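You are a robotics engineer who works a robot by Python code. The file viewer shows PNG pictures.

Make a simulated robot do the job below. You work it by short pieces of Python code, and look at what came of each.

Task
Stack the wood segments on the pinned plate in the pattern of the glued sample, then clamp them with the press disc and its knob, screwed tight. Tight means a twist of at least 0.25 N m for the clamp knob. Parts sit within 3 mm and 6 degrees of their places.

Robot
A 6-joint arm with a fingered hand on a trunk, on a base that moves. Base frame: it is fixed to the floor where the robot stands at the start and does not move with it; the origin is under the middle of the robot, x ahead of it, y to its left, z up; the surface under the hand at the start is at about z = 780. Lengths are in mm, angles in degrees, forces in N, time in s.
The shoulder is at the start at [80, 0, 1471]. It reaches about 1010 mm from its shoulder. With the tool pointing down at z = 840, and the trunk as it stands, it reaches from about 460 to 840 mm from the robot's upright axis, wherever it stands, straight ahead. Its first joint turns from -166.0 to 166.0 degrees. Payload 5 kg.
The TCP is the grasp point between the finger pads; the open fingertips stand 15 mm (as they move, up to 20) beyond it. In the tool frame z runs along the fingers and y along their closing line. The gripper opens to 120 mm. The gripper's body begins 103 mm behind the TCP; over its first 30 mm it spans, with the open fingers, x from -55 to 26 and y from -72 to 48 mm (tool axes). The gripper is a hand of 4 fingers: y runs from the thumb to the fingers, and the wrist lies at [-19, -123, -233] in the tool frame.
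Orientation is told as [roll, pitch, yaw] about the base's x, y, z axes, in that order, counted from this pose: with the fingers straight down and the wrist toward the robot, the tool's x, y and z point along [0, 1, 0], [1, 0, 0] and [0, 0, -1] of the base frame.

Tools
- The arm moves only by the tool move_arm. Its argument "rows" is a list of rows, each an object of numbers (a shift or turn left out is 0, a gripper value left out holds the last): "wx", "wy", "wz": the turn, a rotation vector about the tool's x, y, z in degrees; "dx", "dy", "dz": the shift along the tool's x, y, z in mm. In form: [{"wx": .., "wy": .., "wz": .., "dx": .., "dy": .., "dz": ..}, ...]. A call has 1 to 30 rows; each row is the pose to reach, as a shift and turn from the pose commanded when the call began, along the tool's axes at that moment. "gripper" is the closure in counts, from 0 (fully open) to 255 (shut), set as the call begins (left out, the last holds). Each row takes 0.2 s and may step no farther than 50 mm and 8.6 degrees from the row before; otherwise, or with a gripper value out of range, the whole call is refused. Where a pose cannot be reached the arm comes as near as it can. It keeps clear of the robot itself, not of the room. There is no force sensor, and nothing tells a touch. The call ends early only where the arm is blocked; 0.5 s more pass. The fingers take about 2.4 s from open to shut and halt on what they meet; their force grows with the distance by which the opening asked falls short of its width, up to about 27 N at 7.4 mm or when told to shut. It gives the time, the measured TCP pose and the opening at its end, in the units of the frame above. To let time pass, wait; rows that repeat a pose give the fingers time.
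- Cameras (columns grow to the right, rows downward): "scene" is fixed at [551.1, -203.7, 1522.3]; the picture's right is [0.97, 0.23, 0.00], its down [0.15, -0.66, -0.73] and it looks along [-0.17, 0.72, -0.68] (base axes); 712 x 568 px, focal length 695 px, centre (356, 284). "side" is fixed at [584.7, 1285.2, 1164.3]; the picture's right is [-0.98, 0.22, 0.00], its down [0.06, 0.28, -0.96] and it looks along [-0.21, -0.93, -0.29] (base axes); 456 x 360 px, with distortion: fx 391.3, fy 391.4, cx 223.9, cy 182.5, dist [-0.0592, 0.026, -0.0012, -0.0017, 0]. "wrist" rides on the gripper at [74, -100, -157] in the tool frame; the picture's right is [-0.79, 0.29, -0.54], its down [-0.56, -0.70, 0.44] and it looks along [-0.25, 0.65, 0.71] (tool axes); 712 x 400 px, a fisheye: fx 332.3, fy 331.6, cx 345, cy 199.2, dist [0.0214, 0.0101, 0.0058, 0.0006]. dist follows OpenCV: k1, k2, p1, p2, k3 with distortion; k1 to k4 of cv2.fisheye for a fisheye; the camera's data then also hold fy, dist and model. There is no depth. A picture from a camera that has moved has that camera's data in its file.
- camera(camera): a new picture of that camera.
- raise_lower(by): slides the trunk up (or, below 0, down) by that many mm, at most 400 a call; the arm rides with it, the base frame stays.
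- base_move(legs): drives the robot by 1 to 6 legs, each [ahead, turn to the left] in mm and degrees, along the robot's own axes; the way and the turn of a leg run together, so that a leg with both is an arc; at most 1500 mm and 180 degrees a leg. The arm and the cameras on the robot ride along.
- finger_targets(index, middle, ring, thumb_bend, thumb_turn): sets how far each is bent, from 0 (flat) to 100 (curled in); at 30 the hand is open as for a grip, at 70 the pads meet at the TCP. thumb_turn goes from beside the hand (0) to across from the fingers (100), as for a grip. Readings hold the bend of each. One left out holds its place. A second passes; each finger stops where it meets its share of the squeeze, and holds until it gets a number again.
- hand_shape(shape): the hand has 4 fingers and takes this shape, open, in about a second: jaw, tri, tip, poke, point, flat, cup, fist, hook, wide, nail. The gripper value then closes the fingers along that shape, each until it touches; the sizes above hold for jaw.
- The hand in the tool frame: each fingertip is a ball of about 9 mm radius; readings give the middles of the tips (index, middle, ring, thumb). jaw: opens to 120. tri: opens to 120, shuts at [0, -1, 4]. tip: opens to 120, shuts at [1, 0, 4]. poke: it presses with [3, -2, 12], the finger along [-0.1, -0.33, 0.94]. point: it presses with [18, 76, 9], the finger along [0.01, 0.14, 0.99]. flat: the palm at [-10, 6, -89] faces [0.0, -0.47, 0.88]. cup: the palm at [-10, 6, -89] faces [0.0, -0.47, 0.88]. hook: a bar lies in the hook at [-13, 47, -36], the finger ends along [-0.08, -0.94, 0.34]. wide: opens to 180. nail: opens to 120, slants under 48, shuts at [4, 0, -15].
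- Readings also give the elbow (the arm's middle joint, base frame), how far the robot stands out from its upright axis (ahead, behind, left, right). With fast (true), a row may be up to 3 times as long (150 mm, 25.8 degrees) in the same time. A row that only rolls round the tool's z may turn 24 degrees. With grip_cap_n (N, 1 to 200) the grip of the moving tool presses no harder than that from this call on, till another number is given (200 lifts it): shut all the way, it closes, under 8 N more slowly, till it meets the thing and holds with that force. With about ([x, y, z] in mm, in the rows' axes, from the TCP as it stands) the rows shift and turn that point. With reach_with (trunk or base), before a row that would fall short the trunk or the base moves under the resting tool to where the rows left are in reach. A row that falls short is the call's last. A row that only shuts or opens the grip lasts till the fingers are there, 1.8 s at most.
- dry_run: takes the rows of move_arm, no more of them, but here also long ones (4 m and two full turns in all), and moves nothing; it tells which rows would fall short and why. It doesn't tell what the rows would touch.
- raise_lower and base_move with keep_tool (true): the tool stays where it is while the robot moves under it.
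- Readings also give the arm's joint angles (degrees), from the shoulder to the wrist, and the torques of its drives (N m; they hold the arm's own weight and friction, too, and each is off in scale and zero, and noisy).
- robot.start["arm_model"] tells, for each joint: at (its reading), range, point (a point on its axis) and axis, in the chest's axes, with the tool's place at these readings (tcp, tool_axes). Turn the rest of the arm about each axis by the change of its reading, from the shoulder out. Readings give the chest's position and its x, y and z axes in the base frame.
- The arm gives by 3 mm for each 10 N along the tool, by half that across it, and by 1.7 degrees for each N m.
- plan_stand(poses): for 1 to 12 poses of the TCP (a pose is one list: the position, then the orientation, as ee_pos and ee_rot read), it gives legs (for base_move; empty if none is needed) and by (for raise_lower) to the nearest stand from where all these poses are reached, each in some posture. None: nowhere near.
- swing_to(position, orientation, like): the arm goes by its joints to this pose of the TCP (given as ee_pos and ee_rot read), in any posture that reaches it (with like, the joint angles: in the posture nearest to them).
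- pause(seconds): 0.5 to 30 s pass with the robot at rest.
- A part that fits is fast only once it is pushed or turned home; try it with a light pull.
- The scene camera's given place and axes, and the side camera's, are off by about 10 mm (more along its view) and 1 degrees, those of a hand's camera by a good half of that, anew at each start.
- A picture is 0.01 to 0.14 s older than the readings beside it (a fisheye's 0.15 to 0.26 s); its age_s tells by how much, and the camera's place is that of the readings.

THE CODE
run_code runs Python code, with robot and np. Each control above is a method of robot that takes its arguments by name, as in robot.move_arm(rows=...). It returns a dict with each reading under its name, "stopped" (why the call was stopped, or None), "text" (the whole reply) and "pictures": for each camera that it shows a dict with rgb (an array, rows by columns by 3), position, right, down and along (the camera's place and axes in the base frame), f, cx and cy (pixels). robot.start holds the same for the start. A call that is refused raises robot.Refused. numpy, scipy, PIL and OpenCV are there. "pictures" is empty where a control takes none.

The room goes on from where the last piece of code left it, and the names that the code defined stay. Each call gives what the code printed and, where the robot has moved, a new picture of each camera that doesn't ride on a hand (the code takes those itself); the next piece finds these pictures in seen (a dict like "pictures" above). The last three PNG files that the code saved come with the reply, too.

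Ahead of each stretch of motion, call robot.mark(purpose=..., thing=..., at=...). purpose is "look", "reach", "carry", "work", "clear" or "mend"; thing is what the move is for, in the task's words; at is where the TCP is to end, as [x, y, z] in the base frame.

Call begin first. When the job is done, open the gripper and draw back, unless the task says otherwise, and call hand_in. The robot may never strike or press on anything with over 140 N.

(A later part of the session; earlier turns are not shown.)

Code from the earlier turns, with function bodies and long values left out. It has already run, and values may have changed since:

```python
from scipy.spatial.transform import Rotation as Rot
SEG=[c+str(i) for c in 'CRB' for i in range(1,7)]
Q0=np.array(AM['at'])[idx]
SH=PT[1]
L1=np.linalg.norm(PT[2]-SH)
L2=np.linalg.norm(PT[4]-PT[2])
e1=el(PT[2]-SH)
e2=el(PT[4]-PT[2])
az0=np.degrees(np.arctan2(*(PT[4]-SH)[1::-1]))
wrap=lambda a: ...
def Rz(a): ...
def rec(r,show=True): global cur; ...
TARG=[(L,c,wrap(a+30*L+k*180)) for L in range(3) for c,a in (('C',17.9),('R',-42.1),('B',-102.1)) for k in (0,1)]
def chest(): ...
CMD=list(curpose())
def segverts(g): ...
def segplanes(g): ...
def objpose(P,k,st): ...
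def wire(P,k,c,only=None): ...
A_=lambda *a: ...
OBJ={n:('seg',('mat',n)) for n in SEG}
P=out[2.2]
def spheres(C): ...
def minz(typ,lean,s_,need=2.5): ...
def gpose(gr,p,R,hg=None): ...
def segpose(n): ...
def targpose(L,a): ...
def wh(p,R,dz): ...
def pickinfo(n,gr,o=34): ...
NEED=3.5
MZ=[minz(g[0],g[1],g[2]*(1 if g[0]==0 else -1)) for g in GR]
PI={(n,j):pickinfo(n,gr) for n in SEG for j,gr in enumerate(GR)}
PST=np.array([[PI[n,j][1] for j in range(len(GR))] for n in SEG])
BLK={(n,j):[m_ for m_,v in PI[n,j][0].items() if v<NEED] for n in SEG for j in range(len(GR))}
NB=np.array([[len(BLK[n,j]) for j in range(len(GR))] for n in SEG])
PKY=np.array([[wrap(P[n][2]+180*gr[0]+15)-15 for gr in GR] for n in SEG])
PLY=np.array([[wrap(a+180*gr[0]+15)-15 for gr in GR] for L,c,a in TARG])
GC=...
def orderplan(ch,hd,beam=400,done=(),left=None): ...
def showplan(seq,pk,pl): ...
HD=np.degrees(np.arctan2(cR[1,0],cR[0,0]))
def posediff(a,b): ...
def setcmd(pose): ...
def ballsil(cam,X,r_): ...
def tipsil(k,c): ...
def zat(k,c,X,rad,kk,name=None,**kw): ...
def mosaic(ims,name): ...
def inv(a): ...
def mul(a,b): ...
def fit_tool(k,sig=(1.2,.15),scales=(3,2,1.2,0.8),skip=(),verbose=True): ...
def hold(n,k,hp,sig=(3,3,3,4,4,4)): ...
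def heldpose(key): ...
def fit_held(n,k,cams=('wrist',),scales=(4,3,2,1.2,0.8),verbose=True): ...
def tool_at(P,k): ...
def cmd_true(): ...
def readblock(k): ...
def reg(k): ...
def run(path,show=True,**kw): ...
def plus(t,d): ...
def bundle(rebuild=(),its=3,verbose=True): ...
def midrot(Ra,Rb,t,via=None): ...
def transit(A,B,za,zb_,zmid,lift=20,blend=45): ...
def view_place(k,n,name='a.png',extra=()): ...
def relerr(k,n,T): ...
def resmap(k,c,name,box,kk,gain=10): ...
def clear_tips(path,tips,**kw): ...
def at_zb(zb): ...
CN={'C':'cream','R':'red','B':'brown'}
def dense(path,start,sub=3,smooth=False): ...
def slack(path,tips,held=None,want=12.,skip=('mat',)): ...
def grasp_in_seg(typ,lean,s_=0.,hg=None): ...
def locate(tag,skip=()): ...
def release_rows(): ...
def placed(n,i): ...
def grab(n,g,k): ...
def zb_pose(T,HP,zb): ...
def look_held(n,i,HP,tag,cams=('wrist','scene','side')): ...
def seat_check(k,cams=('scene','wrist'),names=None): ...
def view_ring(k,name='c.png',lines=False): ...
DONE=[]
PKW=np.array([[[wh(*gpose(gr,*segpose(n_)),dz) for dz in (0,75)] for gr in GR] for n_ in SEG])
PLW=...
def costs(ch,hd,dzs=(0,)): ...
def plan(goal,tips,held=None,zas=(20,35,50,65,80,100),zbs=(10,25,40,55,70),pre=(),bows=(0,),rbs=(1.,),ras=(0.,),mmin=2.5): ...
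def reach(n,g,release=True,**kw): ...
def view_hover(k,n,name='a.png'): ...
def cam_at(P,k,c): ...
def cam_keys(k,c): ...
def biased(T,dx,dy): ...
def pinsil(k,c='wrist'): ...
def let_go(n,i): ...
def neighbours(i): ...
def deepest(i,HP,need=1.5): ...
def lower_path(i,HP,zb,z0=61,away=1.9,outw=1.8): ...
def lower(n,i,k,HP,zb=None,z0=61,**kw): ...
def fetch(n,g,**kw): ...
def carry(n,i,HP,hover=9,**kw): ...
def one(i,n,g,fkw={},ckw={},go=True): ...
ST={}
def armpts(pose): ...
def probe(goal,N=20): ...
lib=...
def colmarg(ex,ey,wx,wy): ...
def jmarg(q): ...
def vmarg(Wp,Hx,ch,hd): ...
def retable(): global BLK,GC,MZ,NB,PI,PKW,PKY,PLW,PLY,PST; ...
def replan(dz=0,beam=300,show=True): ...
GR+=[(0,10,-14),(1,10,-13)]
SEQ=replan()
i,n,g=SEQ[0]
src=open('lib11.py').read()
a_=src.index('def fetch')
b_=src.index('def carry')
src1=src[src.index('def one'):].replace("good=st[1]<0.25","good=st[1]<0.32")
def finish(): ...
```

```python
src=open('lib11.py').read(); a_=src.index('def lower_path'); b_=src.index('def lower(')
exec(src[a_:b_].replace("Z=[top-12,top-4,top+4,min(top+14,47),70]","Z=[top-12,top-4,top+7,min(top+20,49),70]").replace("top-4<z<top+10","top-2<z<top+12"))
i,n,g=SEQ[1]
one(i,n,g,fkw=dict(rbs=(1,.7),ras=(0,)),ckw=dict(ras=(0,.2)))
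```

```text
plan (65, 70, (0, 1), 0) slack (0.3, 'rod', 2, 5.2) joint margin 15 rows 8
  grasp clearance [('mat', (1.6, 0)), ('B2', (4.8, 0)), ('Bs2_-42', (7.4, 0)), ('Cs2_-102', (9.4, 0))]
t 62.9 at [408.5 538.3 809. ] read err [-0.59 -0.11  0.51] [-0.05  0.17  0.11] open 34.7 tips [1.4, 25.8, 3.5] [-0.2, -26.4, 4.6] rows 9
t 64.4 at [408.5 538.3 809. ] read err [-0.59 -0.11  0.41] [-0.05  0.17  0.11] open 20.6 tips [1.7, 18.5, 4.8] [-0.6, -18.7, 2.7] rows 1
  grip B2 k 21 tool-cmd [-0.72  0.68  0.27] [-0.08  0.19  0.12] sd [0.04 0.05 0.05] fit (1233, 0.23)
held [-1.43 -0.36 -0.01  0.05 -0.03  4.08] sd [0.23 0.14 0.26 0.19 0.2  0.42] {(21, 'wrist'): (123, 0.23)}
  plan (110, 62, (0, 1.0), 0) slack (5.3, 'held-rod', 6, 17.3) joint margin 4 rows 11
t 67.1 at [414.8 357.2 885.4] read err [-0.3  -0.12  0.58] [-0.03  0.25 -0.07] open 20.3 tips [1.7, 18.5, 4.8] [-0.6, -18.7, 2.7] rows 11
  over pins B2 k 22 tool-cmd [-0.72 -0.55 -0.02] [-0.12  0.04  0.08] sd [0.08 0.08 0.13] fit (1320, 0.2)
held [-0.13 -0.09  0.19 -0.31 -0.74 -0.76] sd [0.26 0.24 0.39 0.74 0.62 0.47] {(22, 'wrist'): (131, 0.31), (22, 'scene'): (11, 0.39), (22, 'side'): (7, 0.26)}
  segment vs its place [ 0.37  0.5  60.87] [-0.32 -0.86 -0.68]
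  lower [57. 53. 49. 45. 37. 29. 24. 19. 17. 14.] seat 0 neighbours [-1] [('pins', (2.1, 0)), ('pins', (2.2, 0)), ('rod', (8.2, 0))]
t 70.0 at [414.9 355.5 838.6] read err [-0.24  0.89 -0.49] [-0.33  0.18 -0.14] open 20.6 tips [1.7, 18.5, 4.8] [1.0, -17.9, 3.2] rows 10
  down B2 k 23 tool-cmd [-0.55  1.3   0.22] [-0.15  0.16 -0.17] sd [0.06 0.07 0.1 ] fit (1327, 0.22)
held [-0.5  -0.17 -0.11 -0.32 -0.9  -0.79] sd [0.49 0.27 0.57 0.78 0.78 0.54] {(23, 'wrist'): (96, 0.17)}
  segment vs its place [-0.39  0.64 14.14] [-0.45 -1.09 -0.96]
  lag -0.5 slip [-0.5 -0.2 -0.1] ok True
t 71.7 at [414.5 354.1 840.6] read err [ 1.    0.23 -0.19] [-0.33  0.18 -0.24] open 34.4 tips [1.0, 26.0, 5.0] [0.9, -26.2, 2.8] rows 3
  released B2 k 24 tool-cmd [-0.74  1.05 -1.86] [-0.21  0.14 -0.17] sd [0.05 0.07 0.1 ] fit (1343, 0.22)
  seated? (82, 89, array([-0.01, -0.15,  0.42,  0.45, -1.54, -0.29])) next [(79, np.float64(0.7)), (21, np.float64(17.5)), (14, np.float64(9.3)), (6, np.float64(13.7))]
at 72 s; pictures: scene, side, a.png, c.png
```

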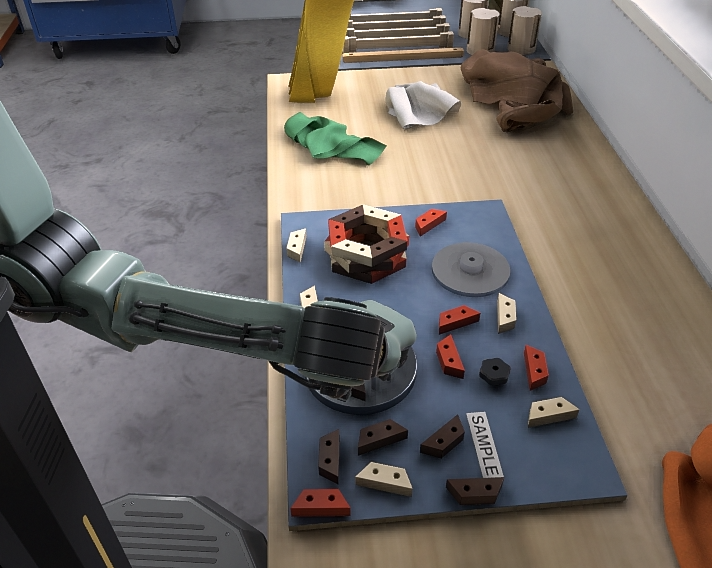

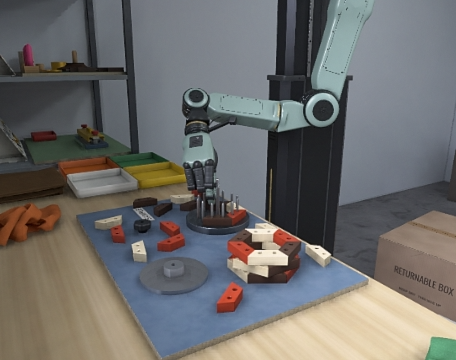

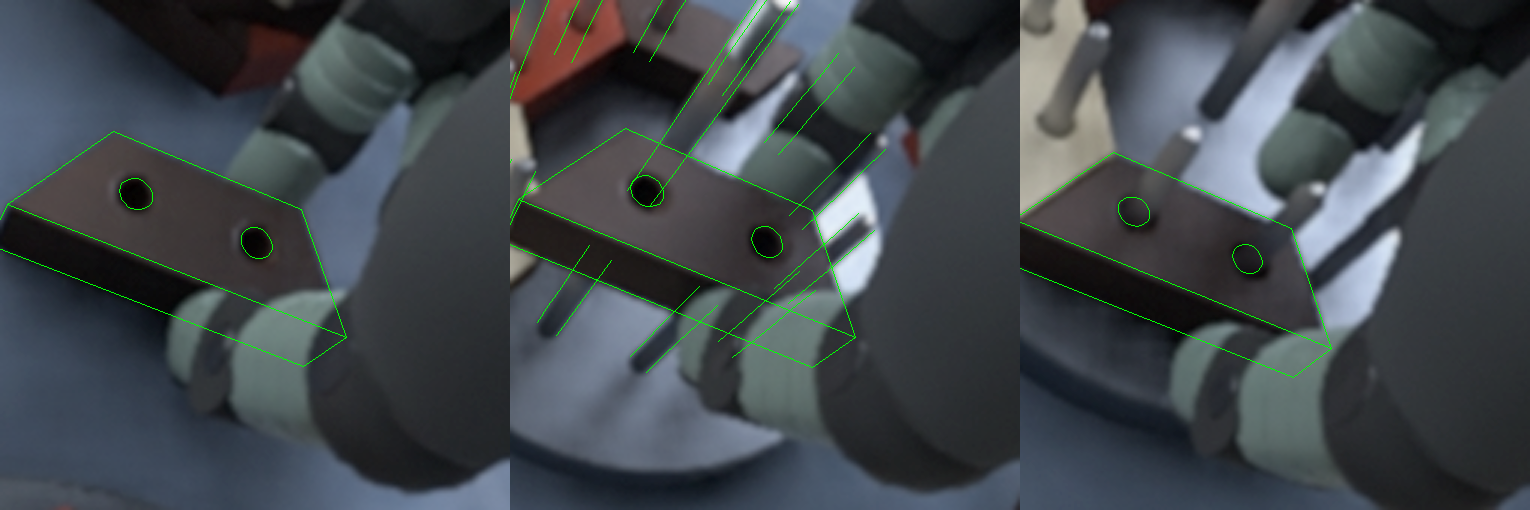

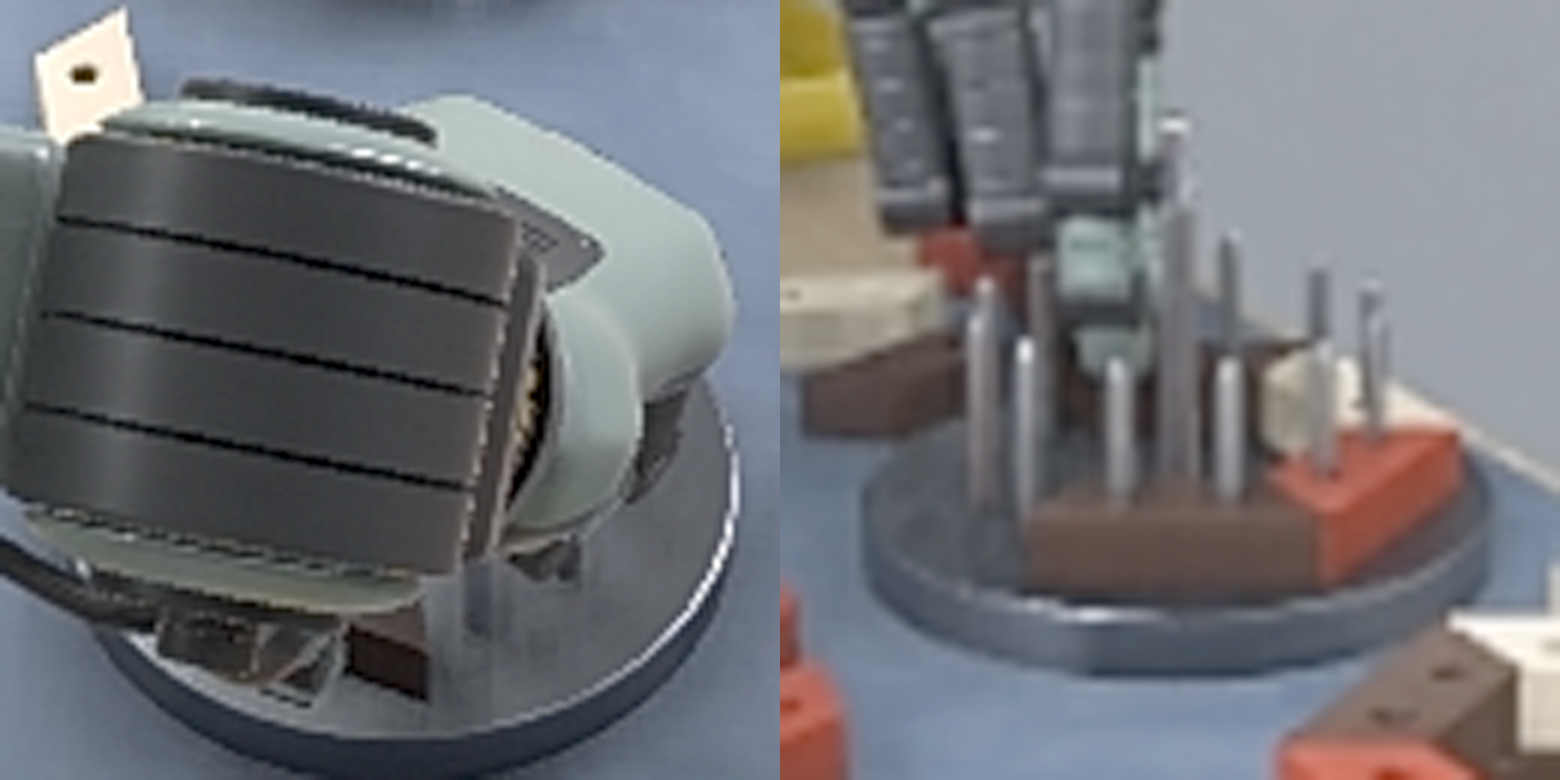

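```python
i,n,g=SEQ[2]
one(i,n,g,fkw=dict(rbs=(1,.7),ras=(0,),bows=(0,50)),ckw=dict(ras=(0,.2),bows=(0,40)))
```

```text
plan (95, 40, (0, 1), 50) slack (0.7, 'rod', 4, 12.7) joint margin 6 rows 12
  grasp clearance [('mat', (1.6, 0)), ('C3', (4.8, 0)), ('R5', (5.6, 0)), ('pins', (7.0, 0))]
t 74.8 at [317.5 494.6 808.9] read err [ 0.02 -0.16  1.15] [-0.    0.21 -0.27] open 34.4 tips [0.7, 25.5, 4.4] [0.9, -26.2, 2.8] rows 13
t 76.3 at [317.5 494.6 808.9] read err [ 0.22 -0.16  1.25] [-0.    0.21 -0.27] open 20.2 tips [2.3, 15.6, 4.9] [-0.4, -21.0, 3.5] rows 1
  grip C3 k 25 tool-cmd [-0.3   0.16  0.67] [-0.07  0.11 -0.17] sd [0.07 0.06 0.09] fit (1555, 0.25)
held [-1.32  0.05  0.   -0.07 -0.13  0.08] sd [0.19 0.1  0.27 0.19 0.19 0.21] {(25, 'wrist'): (151, 0.18)}
  plan (45, 50, (0, 1.0), 40) slack (1.7, 'held-pins', 3, 13.7) joint margin 15 rows 9
t 78.7 at [462.8 411.3 885.7] read err [0.03 0.89 0.83] [-0.2   0.1   0.34] open 19.9 tips [2.3, 15.6, 4.9] [-0.4, -21.0, 3.5] rows 9
  over pins C3 k 26 tool-cmd [0.07 0.98 0.54] [-0.22 -0.    0.21] sd [0.08 0.07 0.08] fit (1437, 0.19)
held [-0.48 -0.01  0.69 -0.83  0.37 -0.05] sd [0.22 0.1  0.29 0.46 0.52 0.33] {(26, 'wrist'): (153, 0.16), (26, 'scene'): (9, 0.26), (26, 'side'): (15, 0.16)}
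  segment vs its place [ 0.97  0.47 61.89] [-1.04  0.43  0.16]
  lower [57. 53. 49. 45. 37. 29. 24. 19. 14.  6.  3.  0.] seat 0 neighbours [1] [('plate', (0.9, 0)), ('plate', (1.4, 0)), ('pins', (1.5, 0))]
t 81.8 at [462.8 411.7 824.1] read err [ 0.6  -2.4   0.39] [ 0.   -0.01 -0.28] open 18.0 tips [2.3, 15.6, 4.9] [1.5, -21.1, 3.5] rows 12
  down C3 k 27 tool-cmd [ 0.03 -0.44  2.1 ] [-0.05 -0.14 -0.31] sd [0.05 0.04 0.05] fit (1555, 0.21)
held [-0.3   0.76 -0.56 -0.1   0.95 -0.53] sd [0.49 0.36 0.66 1.29 0.67 0.89] {(27, 'wrist'): (104, 0.12)}
  segment vs its place [0.6  0.53 1.51] [-0.18  0.83 -0.85]
  lag 0.4 slip [-0.3  0.8 -0.6] ok True
t 83.7 at [461.4 411.3 826.1] read err [ 0.54 -1.4  -1.21] [-0.02  0.08 -0.38] open 36.1 tips [0.7, 25.2, 5.2] [0.3, -30.5, 3.5] rows 3
  released C3 k 28 tool-cmd [ 0.45 -0.29 -0.76] [-0.08 -0.09 -0.34] sd [0.05 0.04 0.05] fit (1560, 0.2)
  seated? (87, 103, array([ 0.47,  0.27,  0.85, -0.63,  0.25, -0.41])) next [(86, np.float64(1.1)), (46, np.float64(19.3)), (11, np.float64(11.4)), (7, np.float64(9.8))]
at 84 s; pictures: scene, side, a.png, c.png
```

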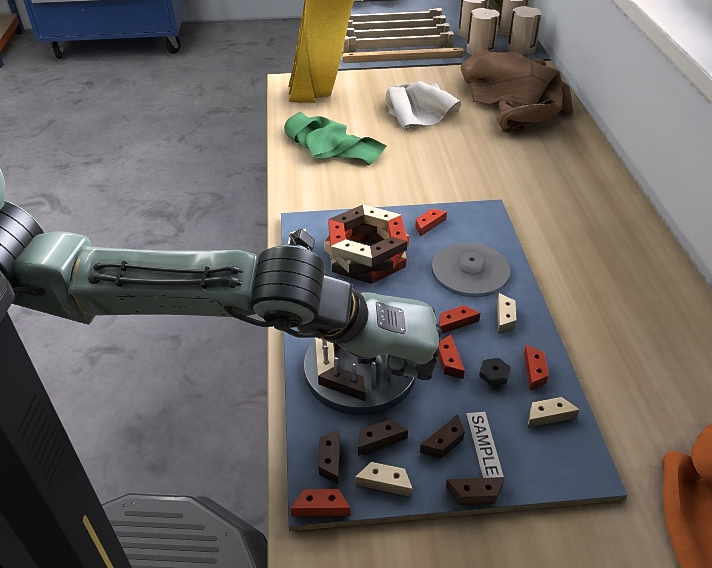

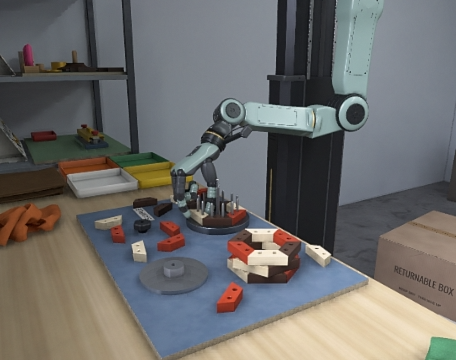

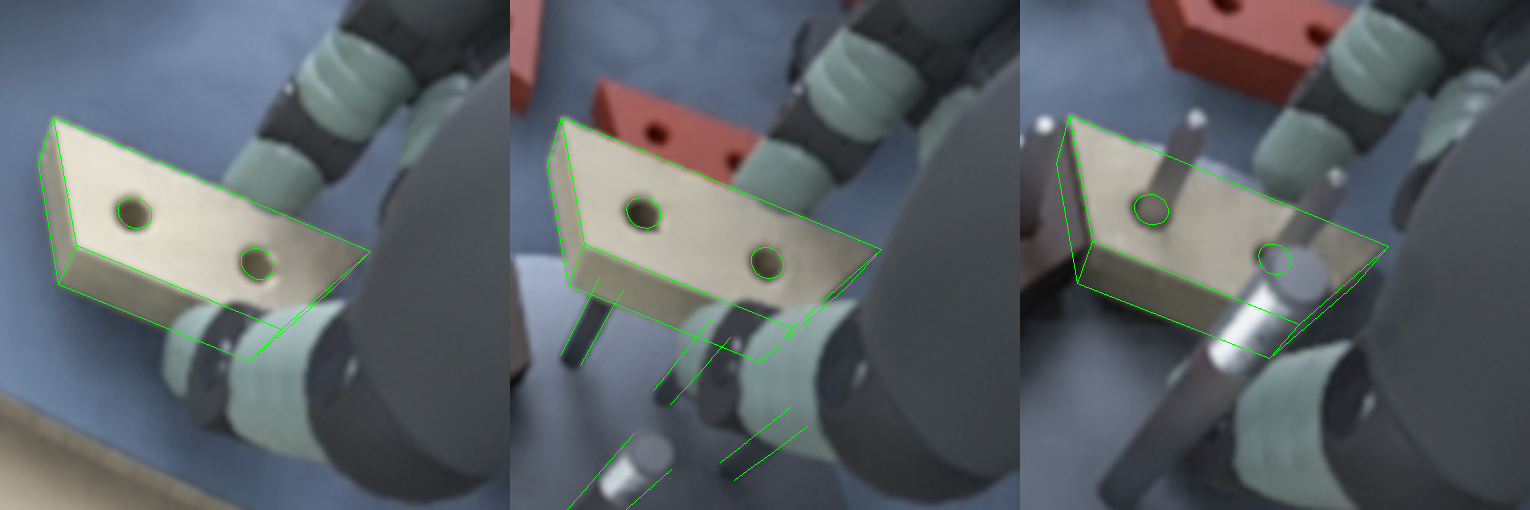

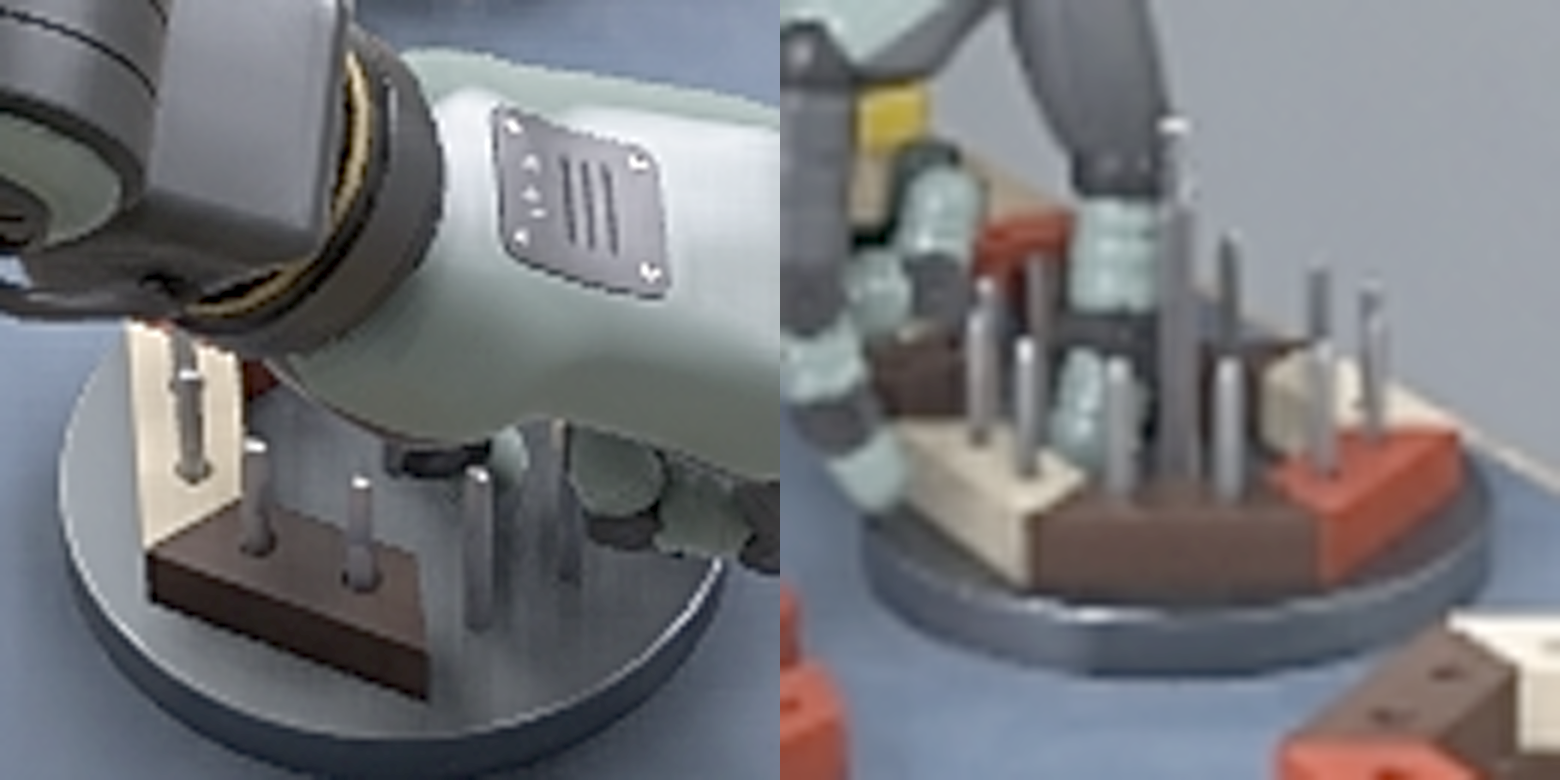

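```python
i,n,g=SEQ[3]
one(i,n,g,fkw=dict(rbs=(1,.7),ras=(0,),bows=(0,)),ckw=dict(ras=(0,.2),bows=(0,40)),go=False)
seat_check(ST['k']-1,cams=('scene','wrist','side'))
def gapinfo(i):
    L,c,a=TARG[i]
    for j,m_ in DONE:
        d=wrap(TARG[j][2]-a)
        if TARG[j][0]==L and abs(abs(d)-60)<1:
            T=targpose(L,a); sg=np.sign(d); V=segverts(P['g']); p,R=objpose(P,0,OBJ[m_][1]); Vn=V[[4,7]] if sg>0 else V[[5,6]]
            Y=((Vn@R.T+p)-T[0])@T[1]; N=segplanes(P['g'])[1 if sg>0 else 3]; print('  gap to',m_,'side',sg,(Y@N[:3]-N[3]).round(2))
gapinfo(i)
```

```text
plan (95, 40, (0, 1), 0) slack (0.1, 'rod', 2, 4.0) joint margin 25 rows 15
  grasp clearance [('mat', (1.6, 0)), ('R2', (4.8, 0)), ('R3', (4.8, 0)), ('pins', (30.5, 0))]
t 87.4 at [519.3 517.4 808.9] read err [ 0.38  0.48 -0.35] [-0.1  -0.03 -0.12] open 33.5 tips [0.7, 25.2, 5.2] [0.1, -26.9, 3.0] rows 16
t 88.5 at [519.3 517.4 808.9] read err [ 0.28  0.38 -0.65] [-0.15  0.05 -0.12] open 19.7 tips [2.2, 17.1, 4.7] [0.2, -21.0, 3.0] rows 1
  grip R2 k 29 tool-cmd [ 0.45 -0.28  1.07] [-0.01 -0.   -0.01] sd [0.07 0.06 0.11] fit (752, 0.18)
held [ 0.32 -0.07 -0.08 -0.08 -0.05 -0.2 ] sd [0.2  0.13 0.28 0.19 0.19 0.24] {(29, 'wrist'): (150, 0.15)}
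  plan (25, 35, (0, 1.0), 40) slack (3.3, 'rod', 9, 7.0) joint margin 23 rows 9
t 91.0 at [439.3 366.2 886.1] read err [ 1.03  0.72 -0.45] [-0.3  -0.18  0.21] open 19.7 tips [2.2, 17.1, 4.7] [0.2, -19.8, 2.7] rows 9
  over pins R2 k 30 tool-cmd [0.35 0.65 0.15] [-0.25 -0.19  0.1 ] sd [0.1  0.11 0.2 ] fit (859, 0.16)
held [-0.52  0.21  1.08  0.13 -0.79  1.73] sd [0.31 0.13 0.35 0.68 0.72 0.45] {(30, 'wrist'): (139, 0.2), (30, 'scene'): (17, 0.13), (30, 'side'): (7, 0.21)}
  segment vs its place [ 0.25  1.72 61.91] [ 0.07 -1.1   1.83]
  seat R5 [ 0.08 -0.14  0.44 -0.71  0.26  0.79] sd z 0.2 {(29, 'scene'): (39, 0.13), (29, 'wrist'): (32, 0.46), (29, 'side'): (18, 0.44)}
  seat C1 [-0.22  0.07  0.55  0.11 -0.55 -0.56] sd z 0.4 {(29, 'scene'): (20, 0.08), (29, 'wrist'): (8, 0.49), (29, 'side'): (9, 0.16)}
  seat B1 [ 0.07  0.85  0.84  0.5  -0.33  0.76] sd z 0.3 {(29, 'scene'): (32, 0.21), (29, 'wrist'): (38, 0.39), (29, 'side'): (15, 1.41)}
  seat B2 [ 0.06  0.03  0.8  -0.66 -0.17  0.1 ] sd z 0.6 {(29, 'scene'): (77, 0.12), (29, 'side'): (7, 0.28)}
  seat C3 [ 0.45  0.12  0.73 -0.25  0.73  0.  ] sd z 0.7 {(29, 'scene'): (36, 0.13), (29, 'side'): (2, 0.29)}
  gap to B2 side -1.0 [0.08 0.14]
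  gap to C3 side 1.0 [0.84 0.85]
at 91 s; pictures: scene, side, a.png, c.png
```

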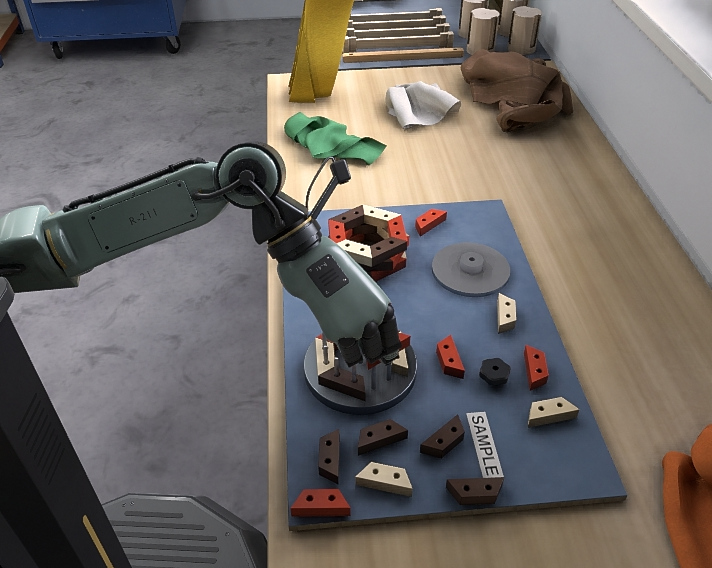

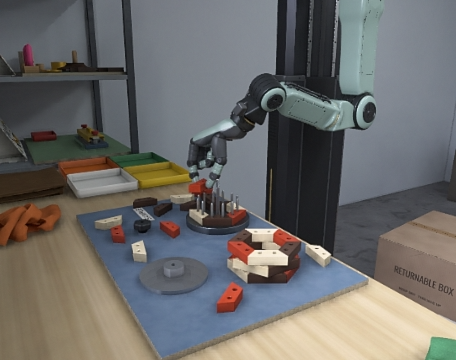

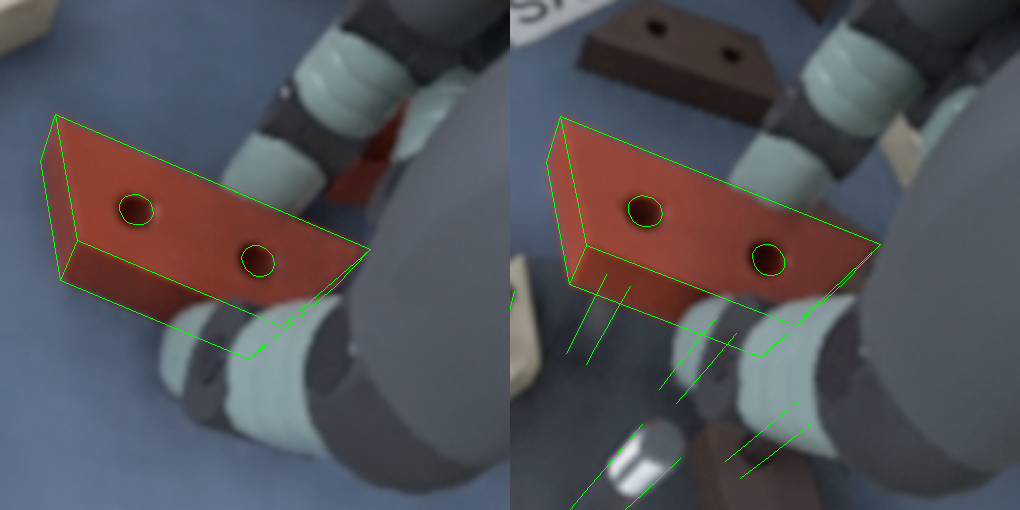

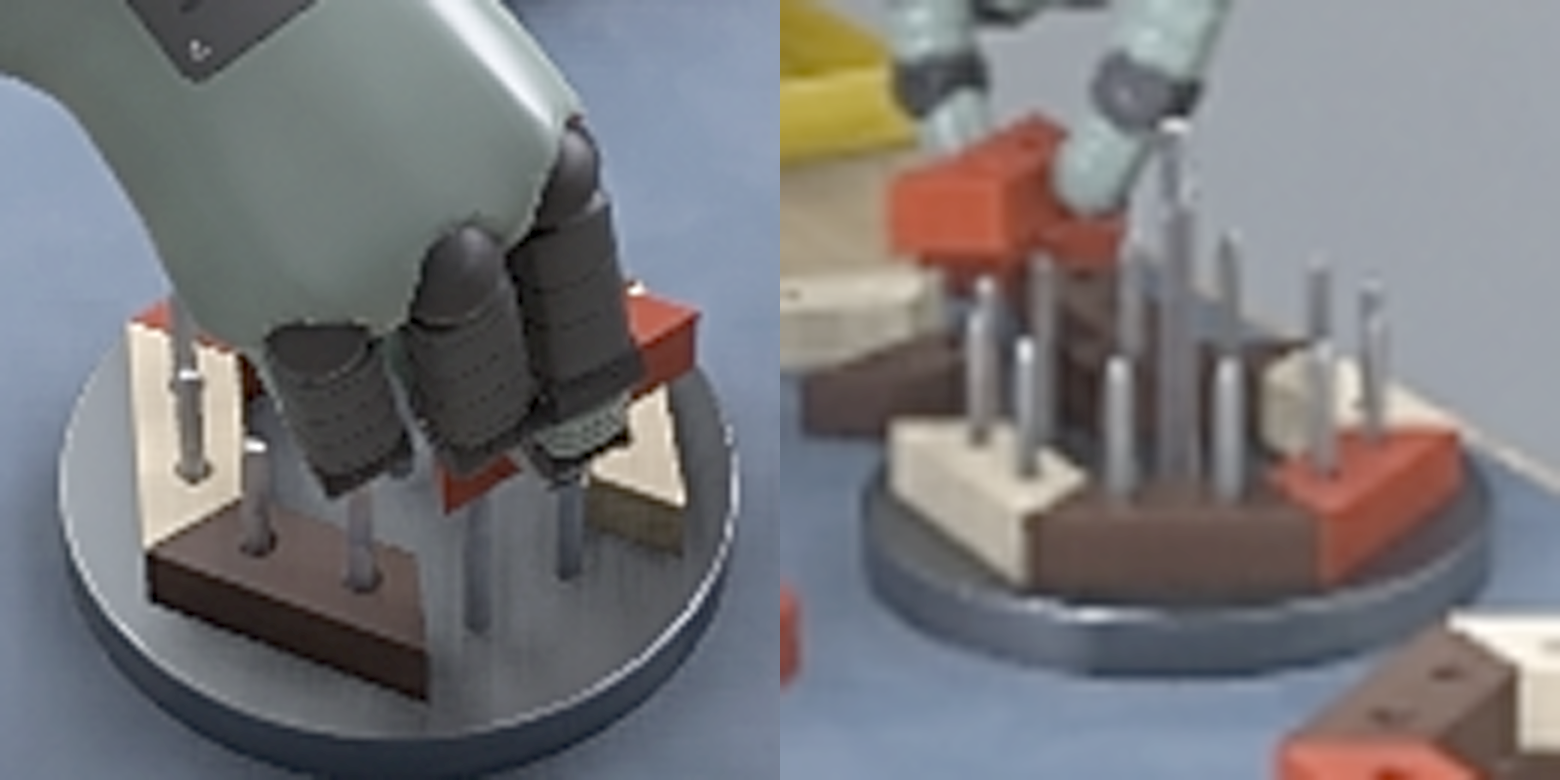

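```python
lib=r'''
def finish2(dy=0.,outw=1.8):
    i,n,k,HP=ST['i'],ST['n'],ST['k'],ST['HP']; L=TARG[i][0]; setcmd(tool_at(P,k)); zb,c=deepest(i,HP)
    path,zs=lower_path(i,HP,zb,outw=outw); T=targpose(L,TARG[i][2]); path=[(p+dy*T[1][:,1],R) for p,R in path]; print('  lower',np.round(zs),c)
    j=next((j for j,z in enumerate(zs) if z<=18*L+14),len(zs)-1); ims=[]
    robot.mark(purpose='carry',thing=CN[n[0]]+' wood segment',at=path[-1][0].round(0).tolist())
    for part,z in ((path[:j+1],zs[j]),(path[j+1:],zb)):
        if not part: continue
        run(part); k3,HP2,e,st=look_held(n,i,HP,'down '+n,cams=('wrist',)); slip=mul(inv(HP),HP2); lag=cur['ee_pos'][2]-CMD[0][2]; tilt=np.abs(Rot.from_matrix(slip[1]).as_rotvec(degrees=True))[:2].max()
        ok=lag<2.8 and np.linalg.norm(slip[0])<2.2 and tilt<3 and st[1]<0.32; print('  lag %.1f slip %s tilt %.1f ok %s'%(lag,slip[0].round(1),tilt,ok))
        ims.append(zat(k3,'wrist',tool_at(P,k3)[0],85,3,gamma=0.8,grid=0,lines=wire(P,k3,'wrist',[n]))); ST.update(k=k3,HP2=HP2,rest=path[j+1:])
        if not ok: break
    if ok: k3,z=let_go(n,i); ims.append(zat(k3,'wrist',tool_at(P,k3)[0],85,3,gamma=0.8,grid=0,lines=wire(P,k3,'wrist',[n])))
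    mosaic(ims,'a.png'); view_ring(k3)
'''
exec(lib); open('lib13.py','w').write(lib)
P['plg'][1]=16.05; P['plg'][3]=51.6; P['plg'][5]=94.6
for _,x in DONE: P['p'+x][2]-=0.6
finish2(dy=0.4)
```

```text
lower [57. 53. 49. 45. 37. 29. 24. 19. 14.  6.  4.  1.] [('pins', (1.6, 0)), ('B2', (2.0, 0)), ('rod', (2.4, 0))]
t 93.6 at [439.8 364.9 839. ] read err [-1.17 -1.46 -0.86] [-0.04  0.15  0.13] open 18.3 tips [2.2, 17.1, 4.7] [1.4, -20.0, 2.4] rows 9
  down R2 k 31 tool-cmd [-1.77 -0.39  0.96] [-0.09  0.12  0.16] sd [0.07 0.06 0.17] fit (930, 0.16)
held [ 0.16  0.63 -0.25 -1.72 -0.57 -2.06] sd [0.53 0.16 0.72 0.93 1.05 0.65] {(31, 'wrist'): (126, 0.2)}
  segment vs its place [ 0.87 -0.49 14.67] [-1.87 -0.55 -1.9 ]
  lag -0.9 slip [ 0.2  0.6 -0.3] tilt 1.7 ok True
t 94.5 at [438.7 365.8 826. ] read err [-1.14 -1.2   0.14] [-0.11  0.08  0.13] open 18.2 tips [2.2, 17.1, 4.7] [1.4, -20.0, 2.4] rows 3
  down R2 k 32 tool-cmd [-1.27 -0.64  1.32] [-0.12  0.12  0.1 ] sd [0.07 0.06 0.16] fit (992, 0.18)
held [ 0.08  2.77 -0.01 -1.59 -0.1  -1.98] sd [0.6  0.56 0.79 1.79 1.19 1.21] {(32, 'wrist'): (93, 0.18)}
  segment vs its place [-0.06  1.79  2.26] [-1.76 -0.09 -1.88]
  lag 0.1 slip [ 0.1  2.8 -0. ] tilt 1.6 ok False
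at 95 s; pictures: scene, side, a.png, c.png
```

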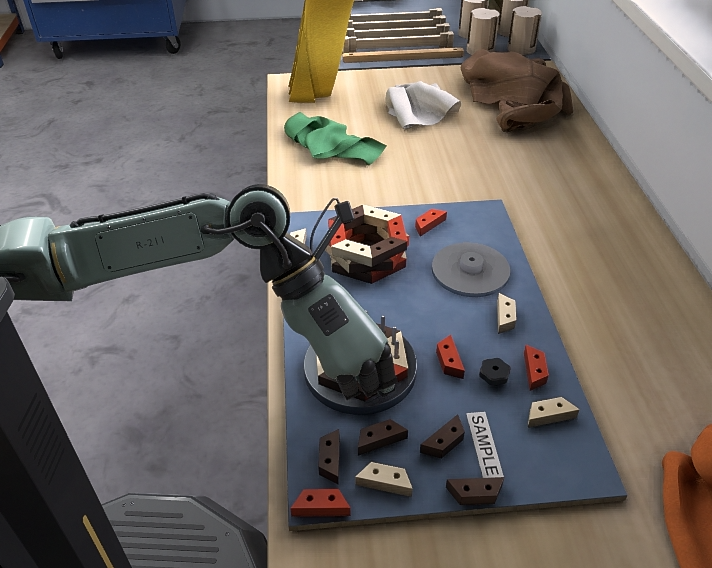

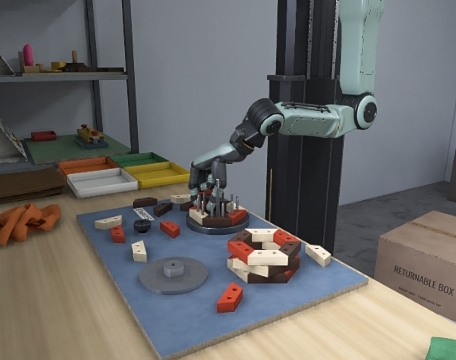

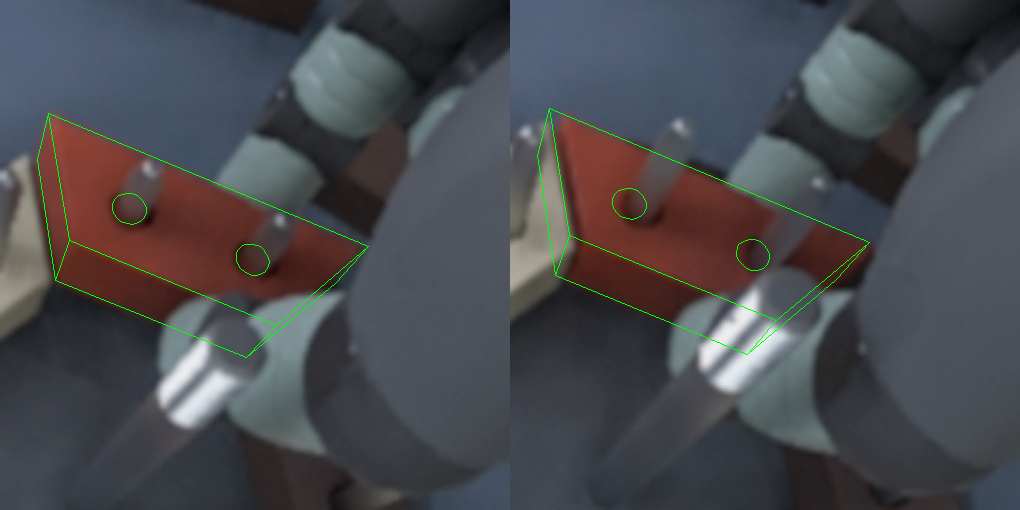

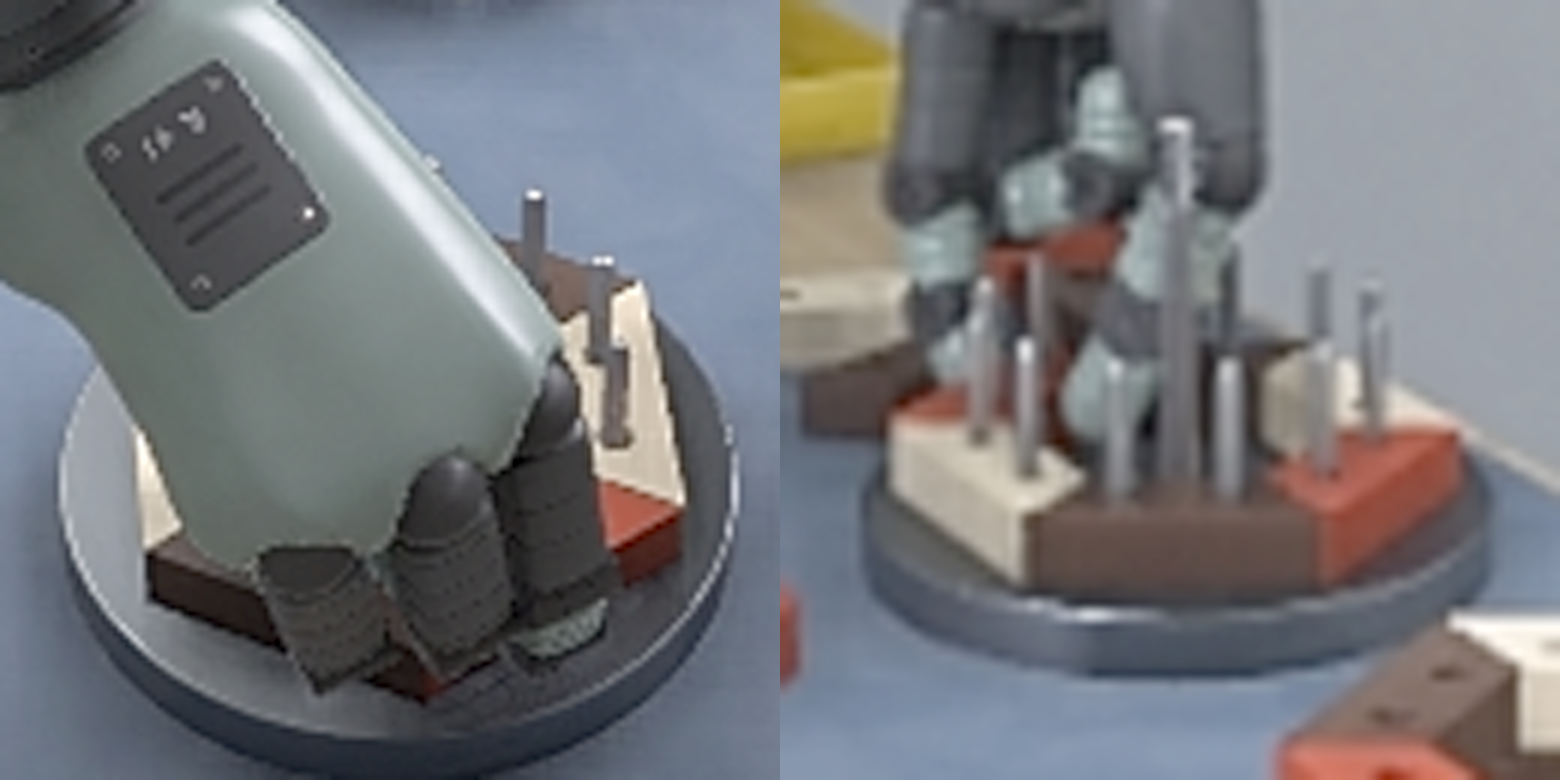

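```python
def relshift(R):
    inward=np.dot(R[:2,1],P['pl'][:2]-CMD[0][:2])>0; sh=-(1.5 if inward else 0.)*R[:,1]; sh[2]=0; return sh
src=open('lib10.py').read(); exec(src.replace("sh=-1.5*CMD[1][:,1]; sh[2]=0","sh=relshift(CMD[1])").replace("[(CMD[0].copy(),CMD[1]),(CMD[0]+sh,CMD[1]),(CMD[0]+sh+[0,0,2],CMD[1])]","[(CMD[0].copy(),CMD[1]),(CMD[0]+sh+[0,0,0.5],CMD[1]),(CMD[0]+sh+[0,0,3],CMD[1])]"))
src=open('lib11.py').read(); exec(src[src.index('def deepest'):src.index('def lower_path')].replace("sh=-1.5*E[1][:,1]; sh[2]=0","sh=relshift(E[1])"))
k3,z=let_go(ST['n'],ST['i'])
zat(k3,'wrist',tool_at(P,k3)[0],85,4,'a.png',gamma=0.8,grid=0,lines=wire(P,k3,'wrist',[ST['n']]))
SEQ=replan()
```

```text
t 96.4 at [438.7 365.8 829. ] read err [-1.24 -0.8  -0.46] [-0.04  0.15  0.13] open 35.5 tips [1.1, 26.5, 4.1] [0.5, -26.6, 2.3] rows 3
  released R2 k 33 tool-cmd [-1.34 -0.86 -0.43] [-0.11  0.16  0.07] sd [0.07 0.05 0.15] fit (1016, 0.18)
  seated? (64, 93, array([-0.15,  1.34,  0.2 , -0.56, -0.27, -1.25])) next [(42, np.float64(18.3)), (31, np.float64(6.8)), (24, np.float64(16.8)), (11, np.float64(5.6))]
dz 0 cost 533
 L1 R  168 R4 (1, -30, 10) yaw    9 ->  -12 marg 20 14 clear 11
 L1 B  108 B6 (1, 27, -9) yaw  -75 ->  -72 marg 26 15 clear 14
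 L1 C   48 C5 (0, 20, -10) yaw  -65 ->   48 marg 29 20 clear 15
 L1 C -132 C6 (1, 20, -10) yaw   89 ->   48 marg  5 21 clear 14
 L1 R  -12 R3 (0, -15, 10) yaw   22 ->  -12 marg 33 31 clear 4
 L1 B  -72 B4 (0, 20, -10) yaw  -56 ->  -72 marg 25 20 clear 4
 L2 C -102 C4 (1, 10, -13) yaw    5 ->   78 marg 28 10 clear 45
 L2 R -162 R1 (1, -36, 9) yaw  146 ->   18 marg 13  9 clear 10
 L2 B  -42 B3 (0, -15, 10) yaw   12 ->  -42 marg 23 13 clear 34
 L2 B  138 B5 (1, 15, -11) yaw  -36 ->  -42 marg 25 12 clear 40
 L2 R   18 R6 (0, 20, -10) yaw  -78 ->   18 marg 28 25 clear 96
 L2 C   78 C2 (0, -15, 10) yaw    7 ->   78 marg 19 26 clear 6
at 96 s; pictures: scene, side, a.png
```

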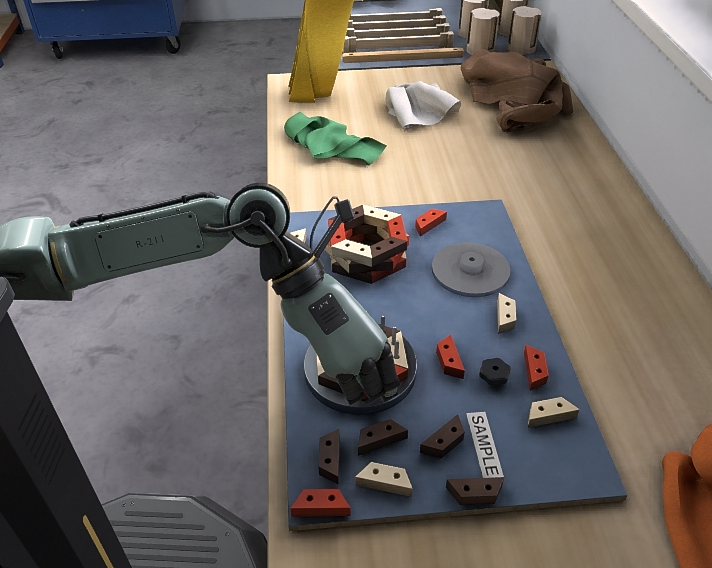

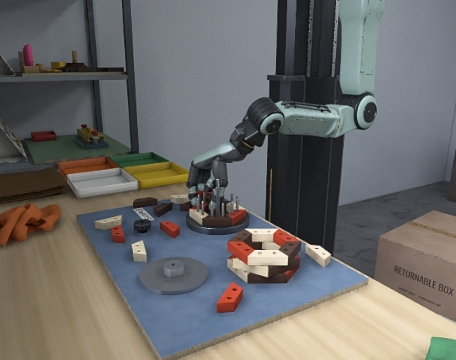

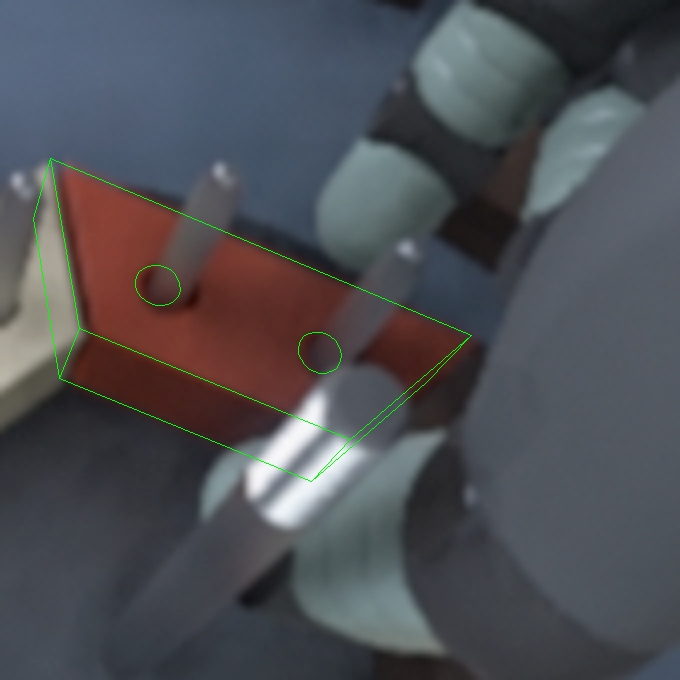

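```python
P['pR2']=A_(0,-0.4,0,0,0,0)
i,n,g=SEQ[0]
one(i,n,g,fkw=dict(rbs=(1,.7),ras=(0,),bows=(0,)),ckw=dict(ras=(0,),bows=(0,40,-40)),go=False)
k=ST['k']; seat_check(k-1,cams=('scene',)); view_ring(k-1,'b.png'); view_place(k,n,'c.png'); print(deepest(i,ST['HP']))
```

```text
plan (110, 40, (0, 1), 0) slack (0.6, 'rod', 2, 3.6) joint margin 23 rows 15
  grasp clearance [('mat', (1.3, 0)), ('R4', (4.8, 0)), ('knob', (11.9, 0)), ('C4', (34.6, 0))]
t 99.9 at [647.1 465.  809. ] read err [-0.33 -1.06 -0.39] [-0.41  0.03 -0.11] open 35.5 tips [1.1, 26.5, 4.1] [0.5, -26.6, 2.3] rows 16
t 101.6 at [647.1 465.  809. ] read err [-0.63 -1.26 -0.99] [-0.41  0.03 -0.11] open 19.7 tips [1.1, 19.5, 4.7] [-1.5, -18.8, 3.9] rows 1
  grip R4 k 34 tool-cmd [-1.17 -1.53  0.38] [-0.28  0.21 -0.07] sd [0.1  0.07 0.12] fit (323, 0.17)
held [-0.92  0.07  0.04  0.    0.    1.32] sd [0.4  0.56 0.28 0.2  0.2  0.76] {(34, 'wrist'): (74, 0.18)}
  plan (65, 62, (0, 1.0), 0) slack (-0.0, 'held-rod', 8, 12.0) joint margin 8 rows 12
t 104.5 at [365.5 428.8 886.1] read err [ 0.19  0.99 -0.38] [-0.14  0.08 -0.07] open 19.6 tips [2.0, 18.7, 4.8] [-0.8, -18.2, 3.3] rows 12
  over pins R4 k 35 tool-cmd [-1.4  -0.2   1.23] [-0.12  0.07 -0.08] sd [0.06 0.04 0.1 ] fit (1054, 0.31)
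held [ 0.33 -1.66  0.19 -1.25 -0.12 -1.29] sd [0.14 0.18 0.09 0.35 0.64 0.26] {(35, 'wrist'): (90, 0.15), (35, 'scene'): (78, 0.16), (35, 'side'): (4, 0.15)}
  segment vs its place [ 0.5  -1.39 44.14] [-1.11 -0.15 -1.37]
  seat R5 [-0.08 -0.17  0.26 -0.73 -0.51  0.24] sd z 0.8 {(34, 'scene'): (42, 0.12)}
  seat C1 [-0.3   0.02 -0.17  0.15 -0.69 -0.38] sd z 0.9 {(34, 'scene'): (21, 0.07)}
  seat B1 [ 0.11 -0.27  0.03  0.21  0.13  0.37] sd z 0.8 {(34, 'scene'): (38, 0.12)}
  seat B2 [ 0.13 -0.14 -0.35 -0.8  -0.41 -0.69] sd z 0.9 {(34, 'scene'): (72, 0.16)}
  seat C3 [ 0.44 -0.05  0.48 -0.16  0.65 -0.08] sd z 0.9 {(34, 'scene'): (32, 0.1)}
  seat R2 [ 0.29  0.35  0.83  1.34  0.67 -0.37] sd z 0.9 {(34, 'scene'): (54, 0.34)}
(38.0, [('rod', (1.7, 0)), ('rod', (2.6, 0)), ('pins', (7.3, 0))])
at 105 s; pictures: scene, side, a.png, b.png, c.png
```

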